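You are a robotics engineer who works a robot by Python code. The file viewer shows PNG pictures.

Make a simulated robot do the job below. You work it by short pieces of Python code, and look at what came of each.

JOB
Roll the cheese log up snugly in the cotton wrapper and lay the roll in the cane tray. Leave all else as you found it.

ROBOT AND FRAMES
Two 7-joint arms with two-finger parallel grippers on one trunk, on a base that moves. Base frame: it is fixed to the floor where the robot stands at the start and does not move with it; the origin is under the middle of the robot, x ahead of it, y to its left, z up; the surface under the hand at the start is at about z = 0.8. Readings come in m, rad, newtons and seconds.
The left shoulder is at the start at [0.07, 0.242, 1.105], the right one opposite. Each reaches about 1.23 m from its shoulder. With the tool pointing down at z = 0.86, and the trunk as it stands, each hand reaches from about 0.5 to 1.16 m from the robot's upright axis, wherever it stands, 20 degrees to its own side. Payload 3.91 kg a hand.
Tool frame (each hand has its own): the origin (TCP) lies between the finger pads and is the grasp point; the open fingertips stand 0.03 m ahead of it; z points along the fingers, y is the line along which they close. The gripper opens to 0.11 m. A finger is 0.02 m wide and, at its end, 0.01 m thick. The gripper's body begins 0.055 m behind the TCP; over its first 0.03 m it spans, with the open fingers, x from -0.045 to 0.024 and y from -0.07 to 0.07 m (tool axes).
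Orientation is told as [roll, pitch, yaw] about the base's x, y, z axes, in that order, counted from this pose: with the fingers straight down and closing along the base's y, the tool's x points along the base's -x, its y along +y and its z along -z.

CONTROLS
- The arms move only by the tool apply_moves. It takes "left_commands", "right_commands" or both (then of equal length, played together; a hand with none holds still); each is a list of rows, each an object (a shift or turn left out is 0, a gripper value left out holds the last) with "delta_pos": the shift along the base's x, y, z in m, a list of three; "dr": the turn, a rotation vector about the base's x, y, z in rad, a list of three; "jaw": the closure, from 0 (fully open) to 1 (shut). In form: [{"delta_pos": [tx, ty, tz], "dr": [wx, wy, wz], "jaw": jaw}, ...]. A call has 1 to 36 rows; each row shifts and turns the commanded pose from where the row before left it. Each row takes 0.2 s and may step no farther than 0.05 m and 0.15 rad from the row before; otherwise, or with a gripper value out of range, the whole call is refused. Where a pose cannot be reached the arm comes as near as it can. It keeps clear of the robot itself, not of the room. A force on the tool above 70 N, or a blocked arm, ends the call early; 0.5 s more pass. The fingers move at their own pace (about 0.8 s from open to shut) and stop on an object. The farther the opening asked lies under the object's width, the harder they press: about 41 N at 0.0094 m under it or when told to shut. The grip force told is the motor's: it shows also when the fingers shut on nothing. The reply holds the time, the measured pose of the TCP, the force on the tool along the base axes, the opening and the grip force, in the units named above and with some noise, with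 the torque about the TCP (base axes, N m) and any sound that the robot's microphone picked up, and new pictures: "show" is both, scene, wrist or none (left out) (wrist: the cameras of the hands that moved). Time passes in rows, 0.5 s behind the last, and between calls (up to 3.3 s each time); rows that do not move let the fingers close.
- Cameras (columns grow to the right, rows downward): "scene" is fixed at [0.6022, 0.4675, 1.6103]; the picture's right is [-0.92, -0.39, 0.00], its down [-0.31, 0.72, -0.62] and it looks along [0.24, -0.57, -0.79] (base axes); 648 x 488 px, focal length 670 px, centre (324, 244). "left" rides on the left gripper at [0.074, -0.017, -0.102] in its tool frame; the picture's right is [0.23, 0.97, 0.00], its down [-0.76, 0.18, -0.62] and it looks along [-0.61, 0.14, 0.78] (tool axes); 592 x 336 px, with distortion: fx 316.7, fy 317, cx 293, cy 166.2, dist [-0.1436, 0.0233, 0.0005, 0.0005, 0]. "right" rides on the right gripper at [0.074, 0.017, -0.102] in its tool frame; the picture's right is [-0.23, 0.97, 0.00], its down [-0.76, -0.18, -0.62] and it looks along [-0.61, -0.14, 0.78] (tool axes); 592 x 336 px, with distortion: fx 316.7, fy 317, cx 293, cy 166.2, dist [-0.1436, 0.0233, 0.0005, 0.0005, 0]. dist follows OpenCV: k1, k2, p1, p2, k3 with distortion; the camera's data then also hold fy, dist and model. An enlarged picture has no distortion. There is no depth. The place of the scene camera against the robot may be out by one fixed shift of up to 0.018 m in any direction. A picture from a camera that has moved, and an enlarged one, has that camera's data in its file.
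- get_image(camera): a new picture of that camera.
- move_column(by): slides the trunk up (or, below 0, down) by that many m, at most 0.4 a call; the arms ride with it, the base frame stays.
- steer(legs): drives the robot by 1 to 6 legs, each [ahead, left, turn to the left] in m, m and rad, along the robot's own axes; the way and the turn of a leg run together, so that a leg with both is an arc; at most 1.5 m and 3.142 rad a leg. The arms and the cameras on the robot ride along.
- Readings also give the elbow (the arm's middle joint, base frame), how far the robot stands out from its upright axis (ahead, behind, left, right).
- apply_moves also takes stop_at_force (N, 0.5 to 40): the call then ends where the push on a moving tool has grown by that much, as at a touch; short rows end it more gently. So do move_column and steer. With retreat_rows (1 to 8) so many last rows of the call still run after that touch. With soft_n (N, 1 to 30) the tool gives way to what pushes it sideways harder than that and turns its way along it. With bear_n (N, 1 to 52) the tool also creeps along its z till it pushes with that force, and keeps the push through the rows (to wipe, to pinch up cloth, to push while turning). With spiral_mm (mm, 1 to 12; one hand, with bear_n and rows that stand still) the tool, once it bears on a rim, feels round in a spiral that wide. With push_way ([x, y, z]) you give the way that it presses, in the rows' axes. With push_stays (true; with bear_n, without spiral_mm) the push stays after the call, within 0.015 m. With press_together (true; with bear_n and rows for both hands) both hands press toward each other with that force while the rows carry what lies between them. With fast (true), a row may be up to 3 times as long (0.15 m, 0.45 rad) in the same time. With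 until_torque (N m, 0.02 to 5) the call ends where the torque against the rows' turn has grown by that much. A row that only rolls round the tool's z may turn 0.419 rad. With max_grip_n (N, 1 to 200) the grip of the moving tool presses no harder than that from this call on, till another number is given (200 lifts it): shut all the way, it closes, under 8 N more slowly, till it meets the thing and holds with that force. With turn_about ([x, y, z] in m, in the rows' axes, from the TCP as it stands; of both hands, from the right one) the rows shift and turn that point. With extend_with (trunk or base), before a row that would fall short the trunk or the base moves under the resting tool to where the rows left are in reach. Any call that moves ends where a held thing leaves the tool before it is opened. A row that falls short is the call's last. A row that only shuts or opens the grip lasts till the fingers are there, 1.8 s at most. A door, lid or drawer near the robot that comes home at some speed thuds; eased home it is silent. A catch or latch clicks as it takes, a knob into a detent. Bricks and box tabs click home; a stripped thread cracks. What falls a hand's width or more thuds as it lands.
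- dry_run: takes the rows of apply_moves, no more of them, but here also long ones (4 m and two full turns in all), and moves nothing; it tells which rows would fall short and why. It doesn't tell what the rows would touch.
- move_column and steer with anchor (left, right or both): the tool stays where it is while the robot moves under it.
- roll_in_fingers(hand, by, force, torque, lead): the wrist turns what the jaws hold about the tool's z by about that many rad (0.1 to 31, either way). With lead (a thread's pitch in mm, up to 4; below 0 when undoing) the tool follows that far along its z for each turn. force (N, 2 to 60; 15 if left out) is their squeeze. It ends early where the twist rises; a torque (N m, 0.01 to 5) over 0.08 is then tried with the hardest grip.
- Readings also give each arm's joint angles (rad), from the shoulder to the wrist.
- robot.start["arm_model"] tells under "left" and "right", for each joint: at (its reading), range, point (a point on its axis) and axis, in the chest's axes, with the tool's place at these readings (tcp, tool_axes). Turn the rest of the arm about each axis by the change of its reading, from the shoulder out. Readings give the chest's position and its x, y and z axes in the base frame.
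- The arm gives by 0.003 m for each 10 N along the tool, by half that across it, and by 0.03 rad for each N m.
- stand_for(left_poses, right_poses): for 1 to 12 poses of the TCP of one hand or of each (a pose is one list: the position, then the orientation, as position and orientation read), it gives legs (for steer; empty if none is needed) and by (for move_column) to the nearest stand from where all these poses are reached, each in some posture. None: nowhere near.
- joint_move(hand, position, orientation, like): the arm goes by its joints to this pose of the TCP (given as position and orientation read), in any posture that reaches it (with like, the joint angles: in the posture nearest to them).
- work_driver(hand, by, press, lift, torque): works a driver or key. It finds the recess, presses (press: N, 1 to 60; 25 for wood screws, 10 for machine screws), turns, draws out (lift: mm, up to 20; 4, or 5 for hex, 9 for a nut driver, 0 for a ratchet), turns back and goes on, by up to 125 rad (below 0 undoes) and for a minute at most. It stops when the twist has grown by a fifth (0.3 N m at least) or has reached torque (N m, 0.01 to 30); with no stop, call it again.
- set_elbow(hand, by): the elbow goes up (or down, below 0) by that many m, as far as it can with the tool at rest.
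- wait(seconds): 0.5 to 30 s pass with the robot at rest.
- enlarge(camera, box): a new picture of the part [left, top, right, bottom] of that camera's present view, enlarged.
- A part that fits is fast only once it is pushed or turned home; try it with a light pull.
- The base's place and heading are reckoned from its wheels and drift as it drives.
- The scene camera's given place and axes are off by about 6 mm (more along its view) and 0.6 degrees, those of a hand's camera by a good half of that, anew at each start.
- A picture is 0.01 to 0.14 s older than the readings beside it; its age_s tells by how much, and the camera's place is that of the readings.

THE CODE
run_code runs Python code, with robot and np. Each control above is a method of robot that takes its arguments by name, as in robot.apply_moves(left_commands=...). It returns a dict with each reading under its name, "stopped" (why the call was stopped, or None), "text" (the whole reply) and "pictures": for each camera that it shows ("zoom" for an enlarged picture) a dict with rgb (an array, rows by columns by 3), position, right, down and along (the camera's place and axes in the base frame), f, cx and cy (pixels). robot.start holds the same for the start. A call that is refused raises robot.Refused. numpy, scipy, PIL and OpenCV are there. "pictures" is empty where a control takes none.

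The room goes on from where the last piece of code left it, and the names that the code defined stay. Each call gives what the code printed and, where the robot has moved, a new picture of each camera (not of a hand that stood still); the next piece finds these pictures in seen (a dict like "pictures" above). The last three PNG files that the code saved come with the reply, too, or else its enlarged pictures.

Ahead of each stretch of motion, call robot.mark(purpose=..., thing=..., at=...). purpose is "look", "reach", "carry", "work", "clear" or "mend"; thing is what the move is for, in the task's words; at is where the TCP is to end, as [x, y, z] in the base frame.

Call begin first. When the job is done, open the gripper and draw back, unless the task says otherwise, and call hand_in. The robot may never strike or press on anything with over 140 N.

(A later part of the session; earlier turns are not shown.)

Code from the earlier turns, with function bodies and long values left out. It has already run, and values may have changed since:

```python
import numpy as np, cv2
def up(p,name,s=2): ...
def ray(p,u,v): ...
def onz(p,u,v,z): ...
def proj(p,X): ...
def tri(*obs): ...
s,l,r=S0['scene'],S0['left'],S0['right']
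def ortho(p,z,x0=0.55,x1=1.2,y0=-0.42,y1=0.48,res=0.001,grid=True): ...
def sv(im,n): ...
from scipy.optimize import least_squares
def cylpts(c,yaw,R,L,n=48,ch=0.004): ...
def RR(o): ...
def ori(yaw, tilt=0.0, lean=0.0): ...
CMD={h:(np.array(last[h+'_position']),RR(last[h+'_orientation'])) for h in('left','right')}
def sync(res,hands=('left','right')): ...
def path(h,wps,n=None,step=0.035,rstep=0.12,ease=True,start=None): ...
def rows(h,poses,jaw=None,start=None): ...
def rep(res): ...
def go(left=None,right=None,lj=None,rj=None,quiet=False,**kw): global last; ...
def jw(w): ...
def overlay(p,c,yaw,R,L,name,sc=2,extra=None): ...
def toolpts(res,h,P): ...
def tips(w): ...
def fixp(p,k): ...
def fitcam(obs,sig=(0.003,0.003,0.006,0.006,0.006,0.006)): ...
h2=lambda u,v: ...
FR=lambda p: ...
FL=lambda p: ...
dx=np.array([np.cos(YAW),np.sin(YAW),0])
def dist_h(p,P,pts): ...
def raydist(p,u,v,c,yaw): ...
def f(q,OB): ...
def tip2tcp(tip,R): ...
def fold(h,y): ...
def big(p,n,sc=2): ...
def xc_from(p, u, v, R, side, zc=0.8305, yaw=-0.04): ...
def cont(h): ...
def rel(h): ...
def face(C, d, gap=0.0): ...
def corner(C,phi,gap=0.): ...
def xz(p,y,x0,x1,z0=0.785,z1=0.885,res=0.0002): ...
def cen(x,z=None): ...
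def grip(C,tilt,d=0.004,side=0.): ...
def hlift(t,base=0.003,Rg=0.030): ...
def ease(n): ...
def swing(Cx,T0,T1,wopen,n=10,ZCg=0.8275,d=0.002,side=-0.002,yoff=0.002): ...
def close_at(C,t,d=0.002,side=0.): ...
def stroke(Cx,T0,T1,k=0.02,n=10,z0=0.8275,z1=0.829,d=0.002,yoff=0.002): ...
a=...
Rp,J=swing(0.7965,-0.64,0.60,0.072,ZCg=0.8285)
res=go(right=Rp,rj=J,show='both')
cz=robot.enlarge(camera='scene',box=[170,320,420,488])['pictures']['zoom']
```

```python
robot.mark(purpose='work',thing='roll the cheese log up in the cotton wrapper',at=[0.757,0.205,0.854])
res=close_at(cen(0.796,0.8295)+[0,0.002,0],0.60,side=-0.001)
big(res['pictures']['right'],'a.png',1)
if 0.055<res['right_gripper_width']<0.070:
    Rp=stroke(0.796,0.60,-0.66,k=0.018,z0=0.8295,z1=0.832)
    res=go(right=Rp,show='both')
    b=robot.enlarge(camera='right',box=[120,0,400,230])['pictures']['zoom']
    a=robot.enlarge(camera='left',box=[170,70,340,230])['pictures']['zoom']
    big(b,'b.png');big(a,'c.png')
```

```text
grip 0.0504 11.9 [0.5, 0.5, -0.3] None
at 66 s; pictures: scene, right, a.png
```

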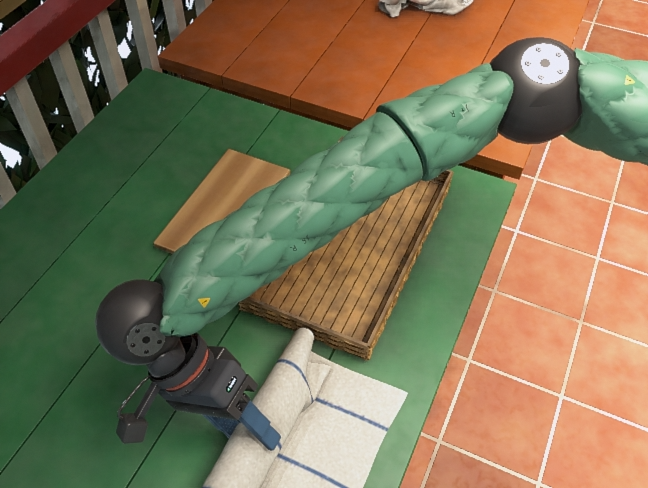

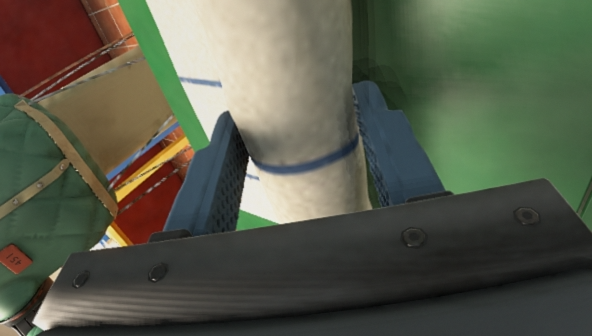

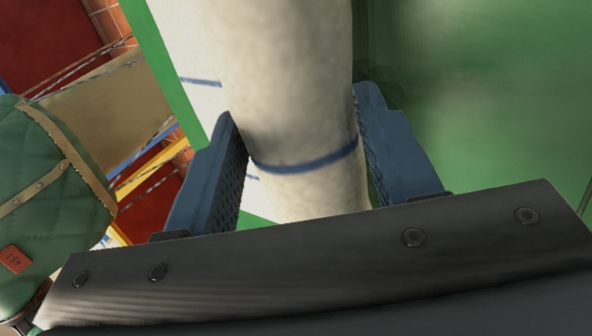

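```python
Rp=stroke(0.7955,0.60,-0.72,k=0.018,z0=0.8305,z1=0.8315,n=11)
robot.mark(purpose='work',thing='roll the cheese log up in the cotton wrapper',at=[float(x) for x in Rp[-1][0]])
res=go(right=Rp,show='both')
b=robot.enlarge(camera='right',box=[120,0,400,230])['pictures']['zoom']
a=robot.enlarge(camera='left',box=[170,70,340,230])['pictures']['zoom']
big(b,'b.png');big(a,'c.png')
```

```text
t: 68.7
left_position: [0.7306, 0.4602, 0.9143]
left_orientation: [0.997, -0.003, -2.107]
left_ft_force: [0.5, -0.4, 0.4]
left_ft_torque: [-0.02, -0.04, 0.04]
left_gripper_width: 0.0219
left_grip_force: 0.2
left_joint angles: [1.15, 1.484, -1.285, 2.063, 1.389, -0.471, -1.477]
left_elbow: [0.148, 0.7787, 1.0798]
right_position: [0.7528, 0.2038, 0.8511]
right_orientation: [0.72, 0.004, -1.605]
right_ft_force: [0.4, -0.3, -4.0]
right_ft_torque: [0.01, 0.06, 0.01]
right_gripper_width: 0.0503
right_grip_force: 12.7
right_joint angles: [2.021, -0.058, -2.239, 1.777, -2.03, 1.04, 0.522]
right_elbow: [0.5629, -0.1836, 1.3159]
right joints allow a turn about the tool's z of: [3.316, -2.269]
trunk travel left (down, up): [-0.55, 0.39]
robot x, y, heading: [0.0002, -0.0007, -0.002]
stands out: [0.8, 0.27, 0.868, 0.312]
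chest position: [0.0096, 0.0054, 1.1029]
chest axes: [[1.0, -0.0001, -0.0086], [0.0001, 1.0, -0.0055], [0.0086, 0.0055, 0.9999]]
at 69 s; pictures: scene, right, b.png, c.png
```

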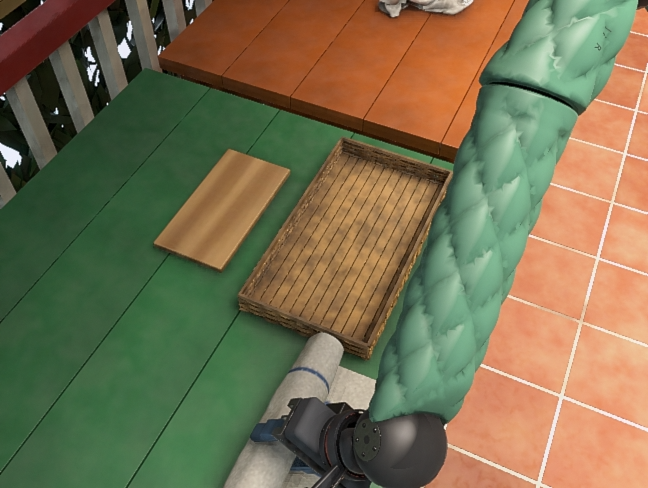

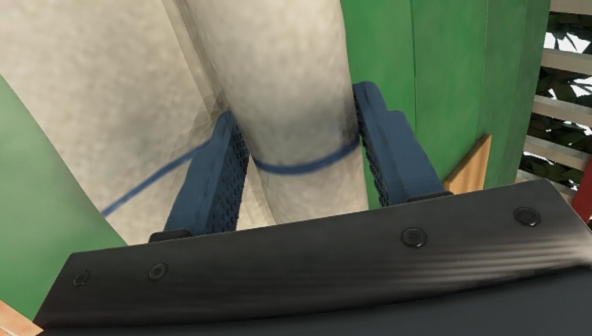

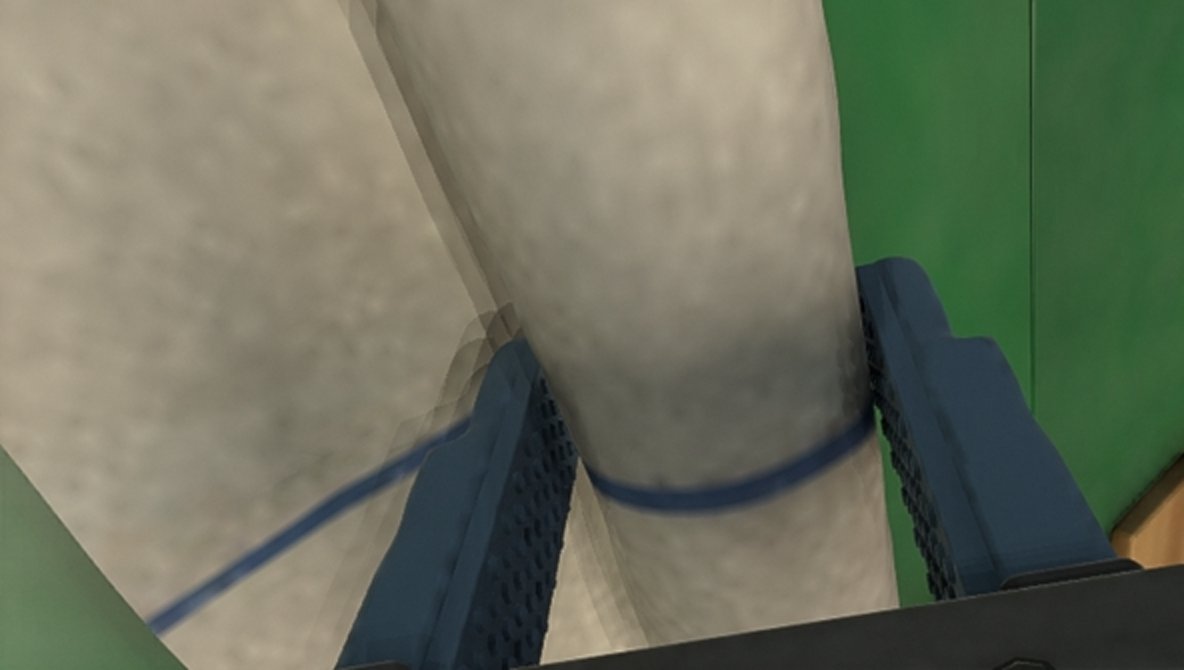

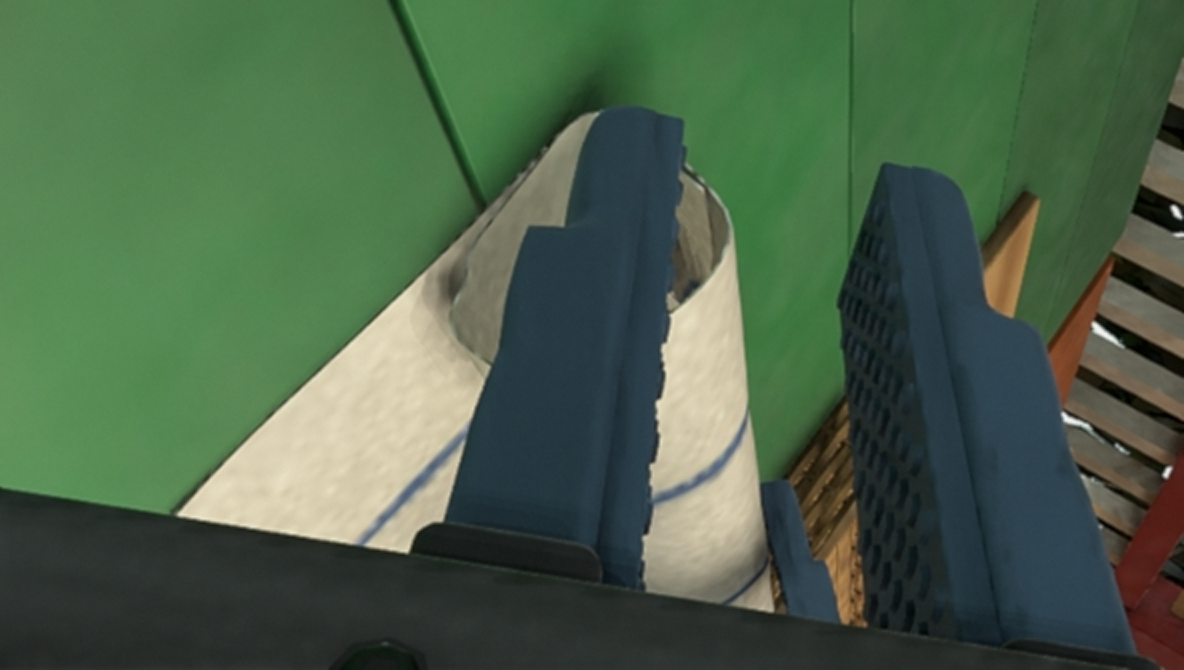

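```python
r11=seen['right']
print('tail',onz(FR(r11),104,214,0.802))
p0,R0_=CMD['right'];Rp=[(p0-[0,0,0.001],R0_)];J=[jw(0.062)]
C=cen(0.771,0.829)+[0,0.002,0]
for t,dd,w,dxx in((-0.68,-0.003,0.066,0),(-0.57,-0.011,0.08,-0.002),(-0.43,-0.017,0.092,-0.005),(-0.29,-0.02,0.095,-0.008),(-0.15,-0.02,0.095,-0.01),(-0.01,-0.02,0.095,-0.01),(0.13,-0.02,0.095,-0.01),(0.25,-0.019,0.095,-0.01),(0.32,-0.018,0.095,-0.01)):
    Rp.append(grip(C+dx*dxx,t,dd));J.append(jw(w))
robot.mark(purpose='reach',thing='next grip on the cheese log in the cotton wrapper',at=[float(x) for x in Rp[-1][0]])
res=go(right=Rp,rj=J,show='both')
cz=robot.enlarge(camera='scene',box=[190,320,430,488])['pictures']['zoom']
big(cz,'c.png');big(res['pictures']['right'],'b.png')
```

```text
tail [0.6798 0.2025 0.802 ]
t: 71.3
left_position: [0.7302, 0.4617, 0.9139]
left_orientation: [0.997, -0.001, -2.107]
left_ft_force: [-0.7, -0.3, -0.3]
left_ft_torque: [-0.02, 0.02, -0.02]
left_gripper_width: 0.0219
left_grip_force: 0.1
left_joint angles: [1.148, 1.485, -1.285, 2.065, 1.389, -0.469, -1.477]
left_elbow: [0.148, 0.7787, 1.0798]
right_position: [0.7759, 0.2037, 0.8777]
right_orientation: [-0.321, 0.0, -1.607]
right_ft_force: [-0.2, 0.3, 0.1]
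right_ft_torque: [0.0, 0.01, -0.03]
right_gripper_width: 0.0953
right_grip_force: 0.0
right_joint angles: [1.749, 0.052, -1.916, 1.293, -1.002, 1.421, -0.424]
right_elbow: [0.6062, -0.2363, 1.1864]
right joints allow a turn about the tool's z of: [3.84, -2.618]
trunk travel left (down, up): [-0.55, 0.39]
robot x, y, heading: [0.0002, -0.0007, -0.002]
stands out: [0.902, 0.27, 0.868, 0.32]
chest position: [0.0098, 0.0049, 1.1029]
chest axes: [[1.0, -0.0001, -0.0088], [0.0, 1.0, -0.0051], [0.0088, 0.0051, 0.9999]]
at 71 s; pictures: scene, right, c.png, b.png
```

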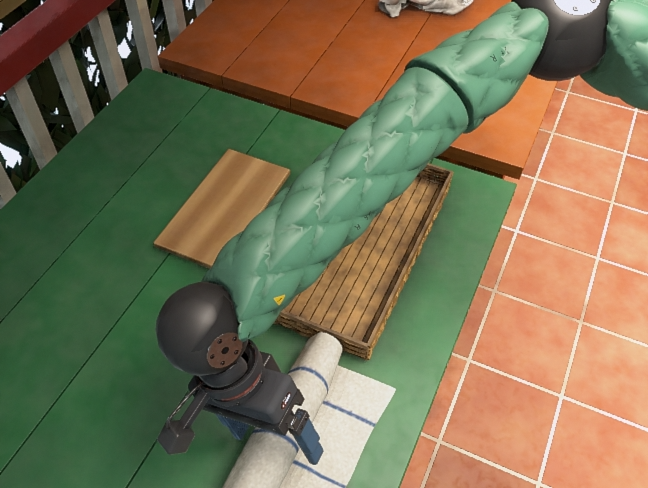

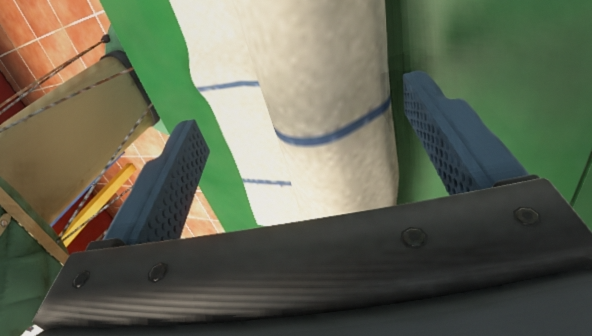

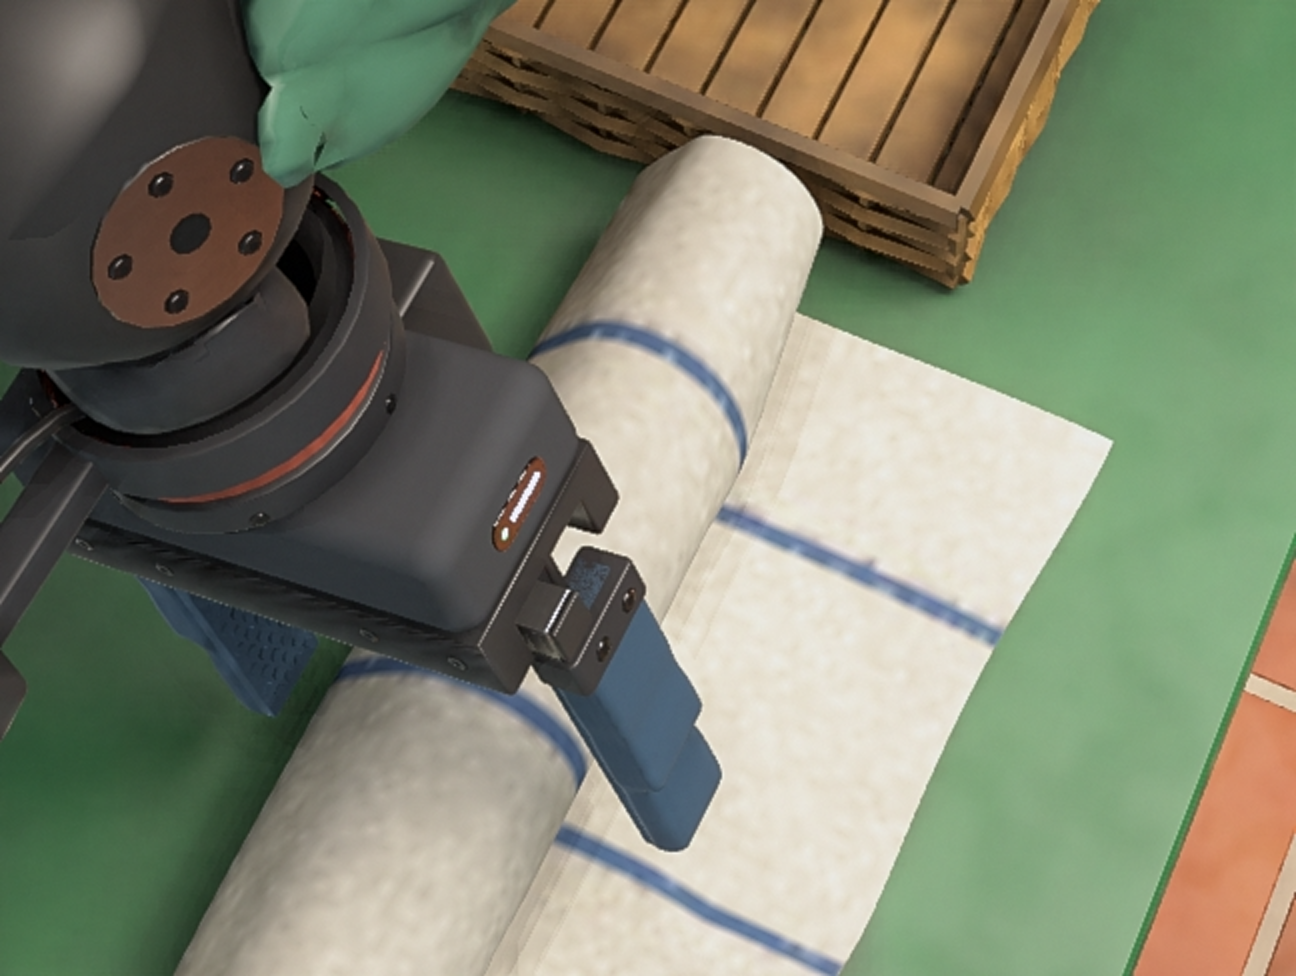

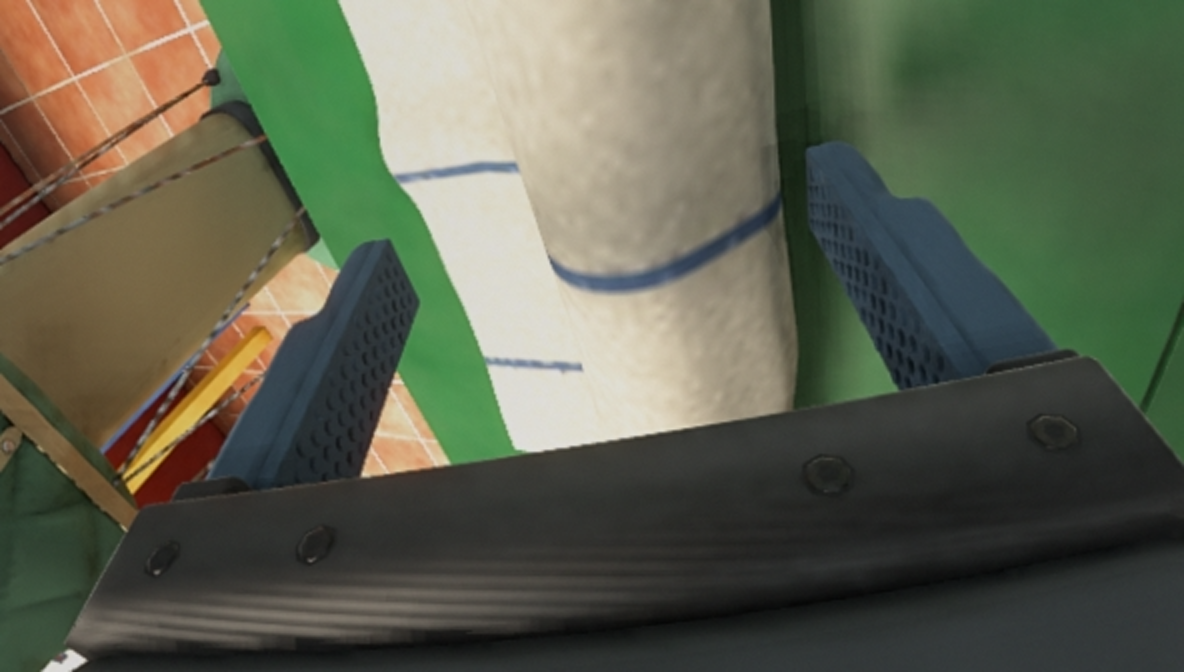

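```python
r12=res['pictures']['right']
def fitc(OB,R,yaw=-0.04,x0=0.77):
    o=least_squares(lambda q:f([q[0],q[1],yaw,R],OB),[x0,0.83],x_scale=.01);return o.x,o.fun
OBr=[(FR(r12),[h2(552,262),h2(520,170),h2(781,200),h2(772,50)])]
for R in (0.029,0.030,0.031): print(R,fitc(OBr,R))
print('scene',[xc_from(cz,*h2(u,v),0.031,-1,zc=0.832) for u,v in((530,356),(338,677),(178,970))],[xc_from(cz,*h2(u,v),0.031,1,zc=0.832) for u,v in((745,465),(582,780),(492,960))])
print('tail',onz(cz,*h2(1112,441),0.802),onz(cz,*h2(1000,638),0.802),onz(cz,*h2(840,968),0.802),onz(FR(r12),*h2(396,180),0.802))
```

```text
0.029 (array([0.7767, 0.8323]), array([-0.0004,  0.0004, -0.0001,  0.0001]))
0.03 (array([0.7752, 0.8278]), array([-0.0004,  0.0004, -0.0001,  0.0001]))
0.031 (array([0.7737, 0.8233]), array([-0.0004,  0.0004, -0.0001,  0.0001]))
scene [0.7734, 0.7759, 0.7751] [0.7791, 0.7797, 0.7794]
tail [0.6701 0.0665 0.802 ] [0.6777 0.1243 0.802 ] [0.6837 0.2101 0.802 ] [0.6765 0.2046 0.802 ]
at 71 s; pictures: none, as the robot has not moved
```

```python
C=cen(0.774,0.830)+[0,0.002,0]
Rp=[grip(C+dx*-0.009,0.40,-0.016),grip(C+dx*-0.004,0.50,-0.010,-0.001),grip(C,0.58,-0.003,-0.002),grip(C,0.62,0.003,-0.002)]
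robot.mark(purpose='reach',thing='next grip on the cheese log in the cotton wrapper',at=[float(x) for x in Rp[-1][0]])
g=grip(C,0.62,0.003,-0.0005)
res=go(right=Rp+[g,g],rj=[jw(0.074)]*4+[1.0,1.0],quiet=True,show='wrist',max_grip_n=15);print('grip',res['right_gripper_width'],res['right_grip_force'],res['right_ft_force'],res['stopped'])
big(res['pictures']['right'],'a.png',1)
if 0.048<res['right_gripper_width']<0.070 and not res['stopped']:
    Rp=stroke(0.774,0.62,-0.68,k=0.012,z0=0.8305,z1=0.8325,n=11,d=0.003)
    robot.mark(purpose='work',thing='roll the cheese log up in the cotton wrapper',at=[float(x) for x in Rp[-1][0]])
    res=go(right=Rp,show='both')
    b=robot.enlarge(camera='right',box=[100,0,400,230])['pictures']['zoom']
    a=robot.enlarge(camera='left',box=[170,70,340,230])['pictures']['zoom']
    big(b,'b.png');big(a,'c.png')
```

```text
grip 0.0709 0.1 [-0.1, 0.3, 0.8] None
at 73 s; pictures: scene, right, a.png
```

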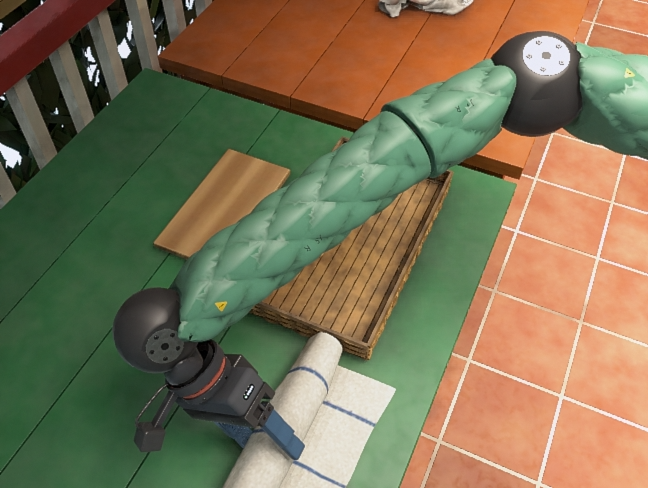

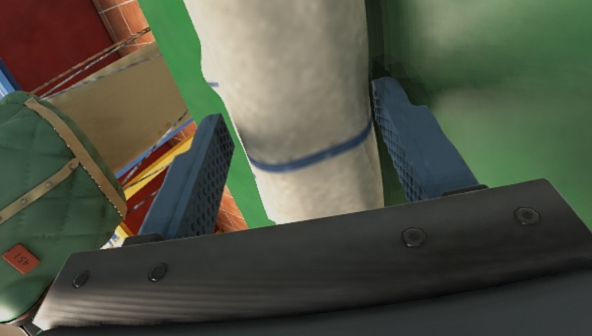

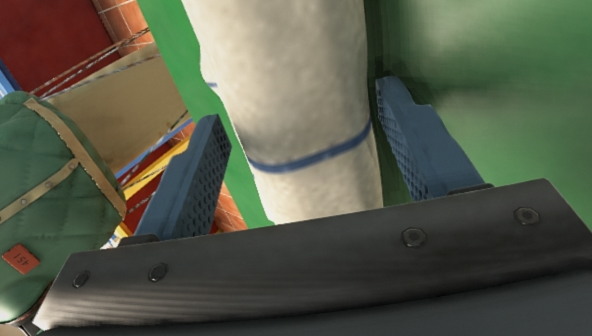

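```python
res=robot.apply_moves(right_commands=[dict(jaw=1.0)],show='wrist');print('grip',res['t'],res['right_gripper_width'],res['right_grip_force'],res['right_ft_force'],res['stopped'])
big(res['pictures']['right'],'a.png',1)
if 0.048<res['right_gripper_width']<0.068 and res['right_grip_force']>6:
    Rp=stroke(0.774,0.62,-0.68,k=0.012,z0=0.8305,z1=0.8325,n=11,d=0.003)
    robot.mark(purpose='work',thing='roll the cheese log up in the cotton wrapper',at=[float(x) for x in Rp[-1][0]])
    res=go(right=Rp,show='both')
    b=robot.enlarge(camera='right',box=[100,0,400,230])['pictures']['zoom']
    a=robot.enlarge(camera='left',box=[170,70,340,230])['pictures']['zoom']
    big(b,'b.png');big(a,'c.png')
```

```text
grip 74.2 0.0601 12.6 [1.4, -0.5, 1.1] None
t: 77.0
left_position: [0.7307, 0.4618, 0.9135]
left_orientation: [0.997, -0.003, -2.107]
left_ft_force: [-0.6, 0.7, -0.2]
left_ft_torque: [0.01, 0.01, 0.01]
left_gripper_width: 0.0219
left_grip_force: 0.0
left_joint angles: [1.148, 1.484, -1.286, 2.063, 1.388, -0.469, -1.475]
left_elbow: [0.1482, 0.7789, 1.0806]
right_position: [0.7407, 0.2048, 0.8537]
right_orientation: [0.674, 0.007, -1.609]
right_ft_force: [0.4, 0.4, -3.7]
right_ft_torque: [0.02, 0.07, -0.02]
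right_gripper_width: 0.0585
right_grip_force: 11.6
right_joint angles: [2.053, -0.073, -2.255, 1.787, -1.962, 1.002, 0.515]
right_elbow: [0.5605, -0.1727, 1.3336]
right joints allow a turn about the tool's z of: [3.316, -2.269]
trunk travel left (down, up): [-0.55, 0.39]
robot x, y, heading: [0.0002, -0.0007, -0.002]
stands out: [0.792, 0.27, 0.868, 0.31]
chest position: [0.0091, 0.0067, 1.1041]
chest axes: [[1.0, -0.0001, -0.0084], [0.0, 1.0, -0.0056], [0.0084, 0.0056, 0.9999]]
at 77 s; pictures: scene, right, a.png, b.png, c.png
```

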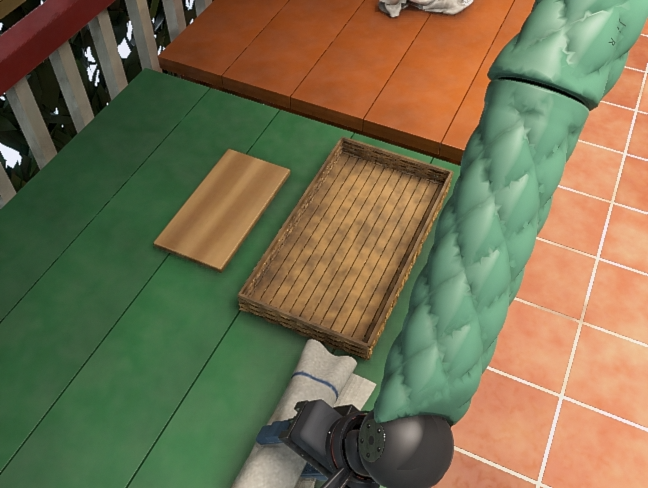

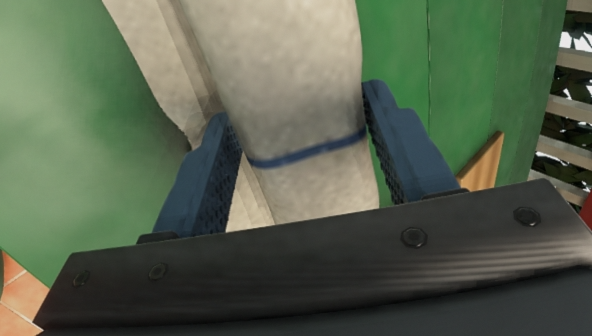

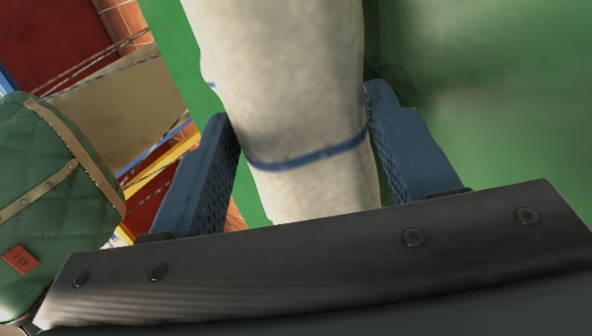

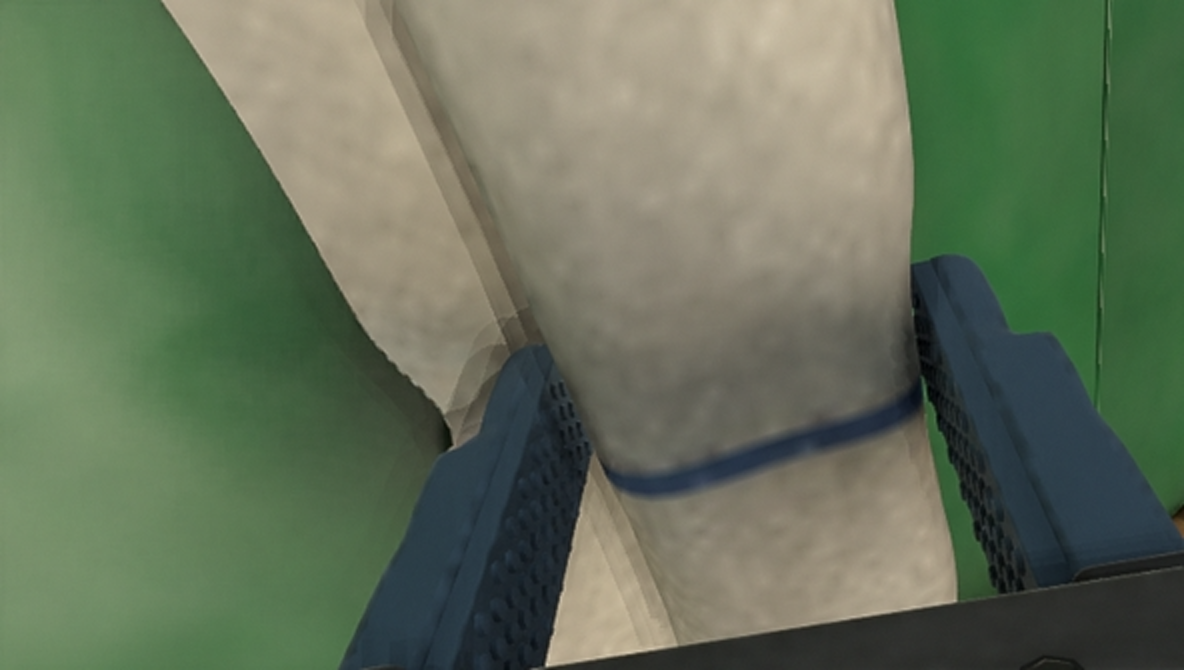

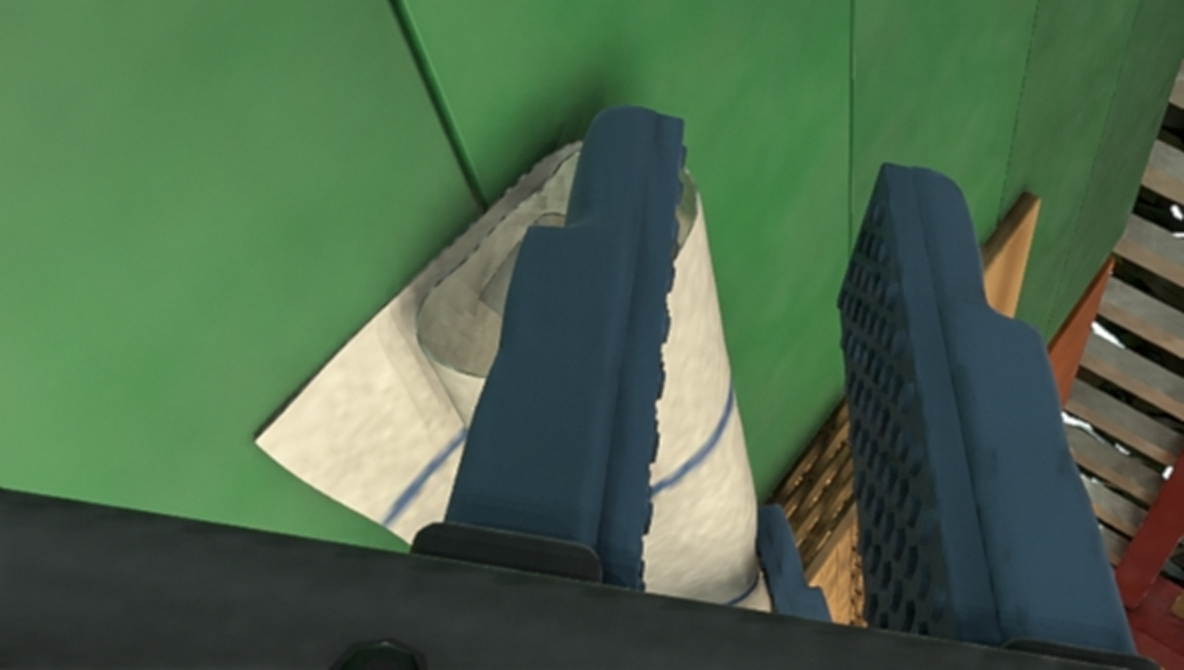

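```python
p0,R0_=CMD['right']
Rp,J=swing(0.758,-0.68,0.50,0.072,n=10,ZCg=0.8305,d=0.007,side=-0.001)
Rp[0]=(p0-[0,0,0.001],R0_)
robot.mark(purpose='reach',thing='last grip on the roll',at=[float(x) for x in Rp[-1][0]])
res=go(right=Rp,rj=J,show='both')
cz=robot.enlarge(camera='scene',box=[190,320,430,488])['pictures']['zoom']
big(cz,'c.png');big(res['pictures']['right'],'b.png')
```

```text
t: 79.9
left_position: [0.7305, 0.4617, 0.9137]
left_orientation: [0.997, -0.003, -2.107]
left_ft_force: [0.6, 0.7, 0.6]
left_ft_torque: [0.04, 0.02, 0.01]
left_gripper_width: 0.0219
left_grip_force: 0.0
left_joint angles: [1.148, 1.485, -1.286, 2.065, 1.389, -0.468, -1.477]
left_elbow: [0.1509, 0.7806, 1.0822]
right_position: [0.7671, 0.2039, 0.8514]
right_orientation: [-0.498, 0.002, -1.61]
right_ft_force: [0.4, -0.4, 0.5]
right_ft_torque: [0.01, -0.06, 0.01]
right_gripper_width: 0.0717
right_grip_force: 0.6
right_joint angles: [1.695, 0.033, -1.927, 1.218, -0.873, 1.496, -0.489]
right_elbow: [0.6114, -0.228, 1.1582]
right joints allow a turn about the tool's z of: [3.84, -2.618]
trunk travel left (down, up): [-0.55, 0.39]
robot x, y, heading: [0.0002, -0.0007, -0.002]
stands out: [0.928, 0.27, 0.868, 0.317]
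chest position: [0.011, 0.0057, 1.1042]
chest axes: [[1.0, -0.0001, -0.0092], [0.0, 1.0, -0.0051], [0.0092, 0.0051, 0.9999]]
at 80 s; pictures: scene, right, c.png, b.png
```

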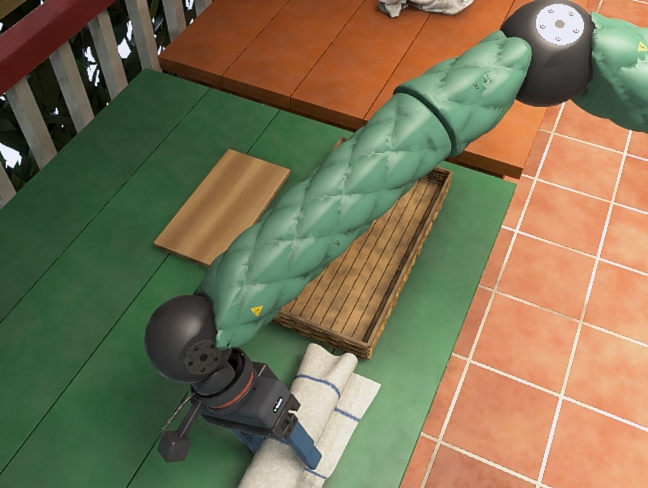

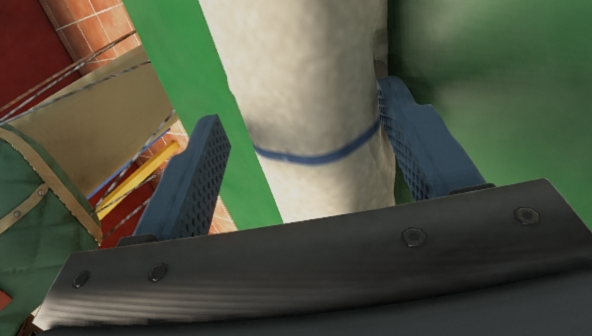

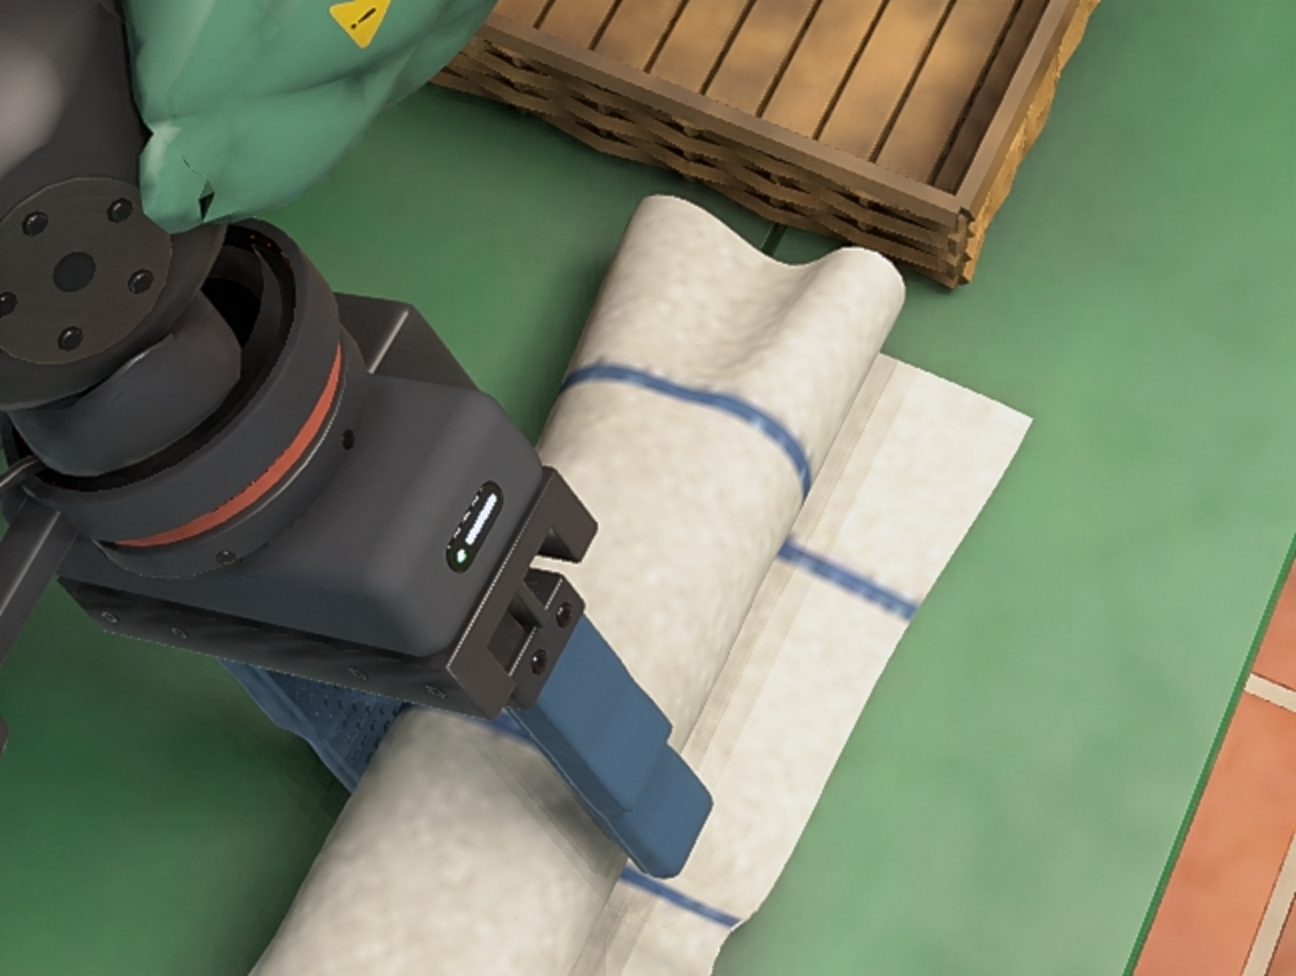

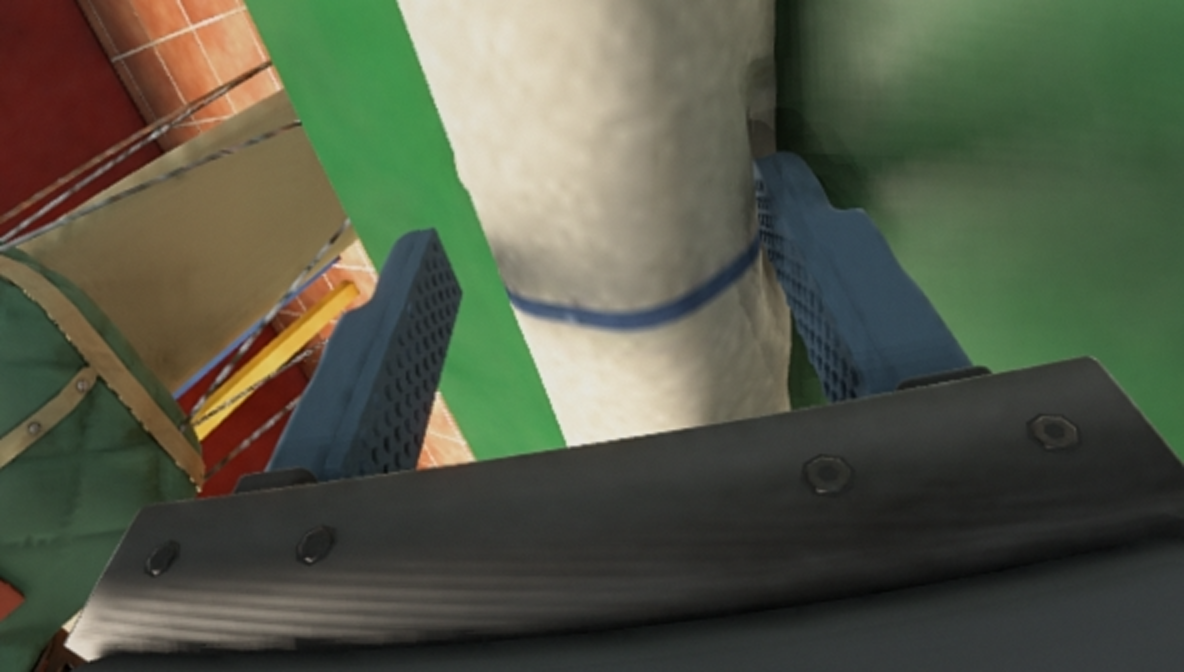

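```python
print('tail',onz(cz,*h2(1032,419),0.802),onz(cz,*h2(915,612),0.802),onz(cz,*h2(740,922),0.802))
print('scene far',[xc_from(cz,*h2(u,v),0.031,-1,zc=0.831) for u,v in((560,390),(330,830),(252,970))])
print('tray rim',[onz(s,u,v,0.836) for u,v in((343,138),(452,171),(370,346),(238,295))])
C=cen(0.758,0.8305)+[0,0.002,0]
g=grip(C,0.5,0.007,0.002)
robot.mark(purpose='reach',thing='last grip on the roll',at=[float(x) for x in g[0]])
res=go(right=[g,g],rj=[None,1.0],show='both',max_grip_n=18)
big(res['pictures']['right'],'b.png')
```

```text
tail [0.69   0.0686 0.802 ] [0.6984 0.1261 0.802 ] [0.708  0.2094 0.802 ]
scene far [0.7633, 0.761, 0.7612]
tray rim [array([ 0.9   , -0.3161,  0.836 ]), array([ 0.7096, -0.313 ,  0.836 ]), array([0.7185, 0.0387, 0.836 ]), array([0.9154, 0.0348, 0.836 ])]
t: 81.4
left_position: [0.7306, 0.462, 0.9134]
left_orientation: [0.997, -0.003, -2.107]
left_ft_force: [-0.3, 0.1, -0.1]
left_ft_torque: [-0.02, 0.02, 0.03]
left_gripper_width: 0.0219
left_grip_force: 0.2
left_joint angles: [1.148, 1.485, -1.286, 2.065, 1.389, -0.468, -1.477]
left_elbow: [0.1509, 0.7806, 1.0822]
right_position: [0.7698, 0.2036, 0.8502]
right_orientation: [-0.506, -0.004, -1.609]
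right_ft_force: [-0.4, 0.7, -0.4]
right_ft_torque: [0.01, 0.0, 0.0]
right_gripper_width: 0.0591
right_grip_force: 16.2
right_joint angles: [1.689, 0.026, -1.927, 1.201, -0.871, 1.508, -0.494]
right_elbow: [0.6078, -0.2256, 1.1554]
right joints allow a turn about the tool's z of: [3.84, -2.618]
trunk travel left (down, up): [-0.55, 0.39]
robot x, y, heading: [0.0002, -0.0007, -0.002]
stands out: [0.933, 0.27, 0.868, 0.316]
chest position: [0.011, 0.006, 1.1041]
chest axes: [[1.0, -0.0001, -0.0092], [0.0, 1.0, -0.0053], [0.0092, 0.0053, 0.9999]]
at 81 s; pictures: scene, right, b.png
```

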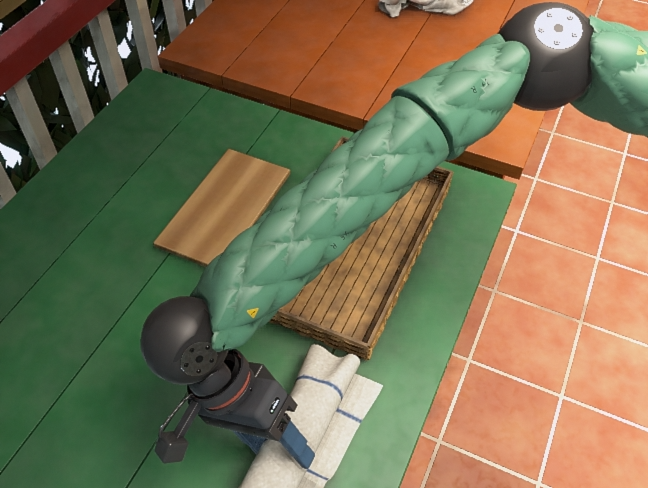

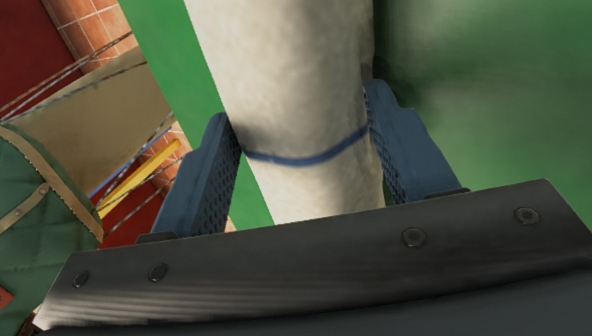

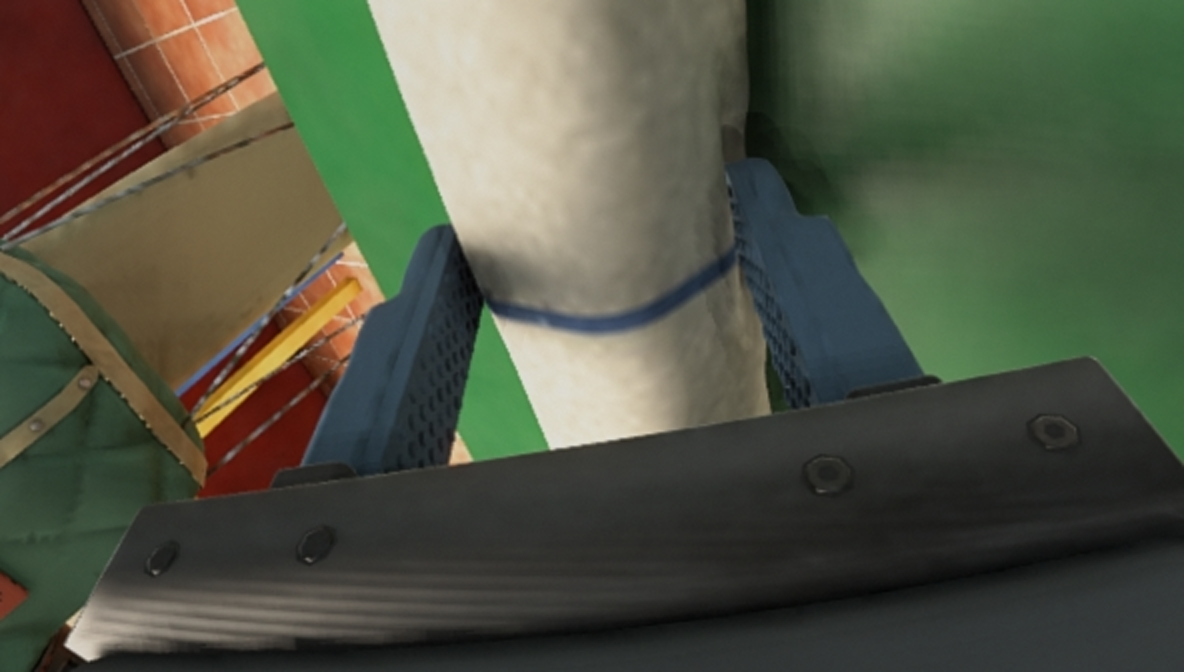

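```python
Rp=[]
T0,T1=0.5,-0.62
w=np.ones(9);w[0]=0.45;w[1]=0.85;w[-1]=0.7
for e in np.cumsum(w)/w.sum():
    t=T0+(T1-T0)*e;Rp.append(grip(cen(0.7597+0.010*(t-T0),0.830+0.003*e)+[0,0.002,0],t,0.007))
Cq=cen(0.7485,0.833)+[0,0.002,0]
for dxx,dyy,dzz in((0.001,0,0.008),(0.003,0,0.024),(0.006,-0.001,0.046),(0.010,-0.004,0.068),(0.014,-0.010,0.086),(0.017,-0.018,0.096)):
    Rp.append(grip(Cq+[dxx,dyy,dzz],T1,0.007))
print(max(np.linalg.norm(x['dr']) for x in rows('right',Rp)))
print(robot.dry_run(right_commands=rows('right',Rp+[grip(np.array([0.775,-0.142,0.93]),T1,0.007),grip(np.array([0.78,-0.142,0.87]),T1,0.007),grip(np.array([0.83,-0.143,0.836]),T1,0.007)]))['text'])
robot.mark(purpose='work',thing='roll the cheese log up in the cotton wrapper and lift the roll',at=[float(x) for x in Rp[-1][0]])
res=go(right=Rp,show='both')
a=robot.enlarge(camera='left',box=[170,70,420,230])['pictures']['zoom']
cz=robot.enlarge(camera='scene',box=[190,280,450,488])['pictures']['zoom']
big(a,'b.png');big(cz,'c.png')
```

```text
0.14000000000000015
every row is in reach
t: 84.9
left_position: [0.7307, 0.4619, 0.9135]
left_orientation: [0.997, -0.003, -2.107]
left_ft_force: [-0.5, 0.0, -0.1]
left_ft_torque: [0.01, -0.03, -0.02]
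left_gripper_width: 0.0219
left_grip_force: 0.1
left_joint angles: [1.148, 1.484, -1.286, 2.061, 1.391, -0.468, -1.478]
left_elbow: [0.1494, 0.7797, 1.0801]
right_position: [0.7519, 0.189, 0.9479]
right_orientation: [0.615, 0.002, -1.606]
right_ft_force: [0.4, -0.1, -5.4]
right_ft_torque: [0.01, 0.11, 0.02]
right_gripper_width: 0.0593
right_grip_force: 17.7
right_joint angles: [2.138, 0.024, -2.166, 1.791, -1.777, 1.019, 0.305]
right_elbow: [0.5371, -0.2237, 1.3789]
right joints allow a turn about the tool's z of: [2.793, -3.316]
trunk travel left (down, up): [-0.55, 0.39]
robot x, y, heading: [0.0002, -0.0007, -0.002]
stands out: [0.803, 0.27, 0.867, 0.321]
chest position: [0.0084, 0.0057, 1.1039]
chest axes: [[1.0, 0.0001, -0.0084], [-0.0001, 1.0, -0.005], [0.0084, 0.005, 1.0]]
at 85 s; pictures: scene, right, b.png, c.png
```

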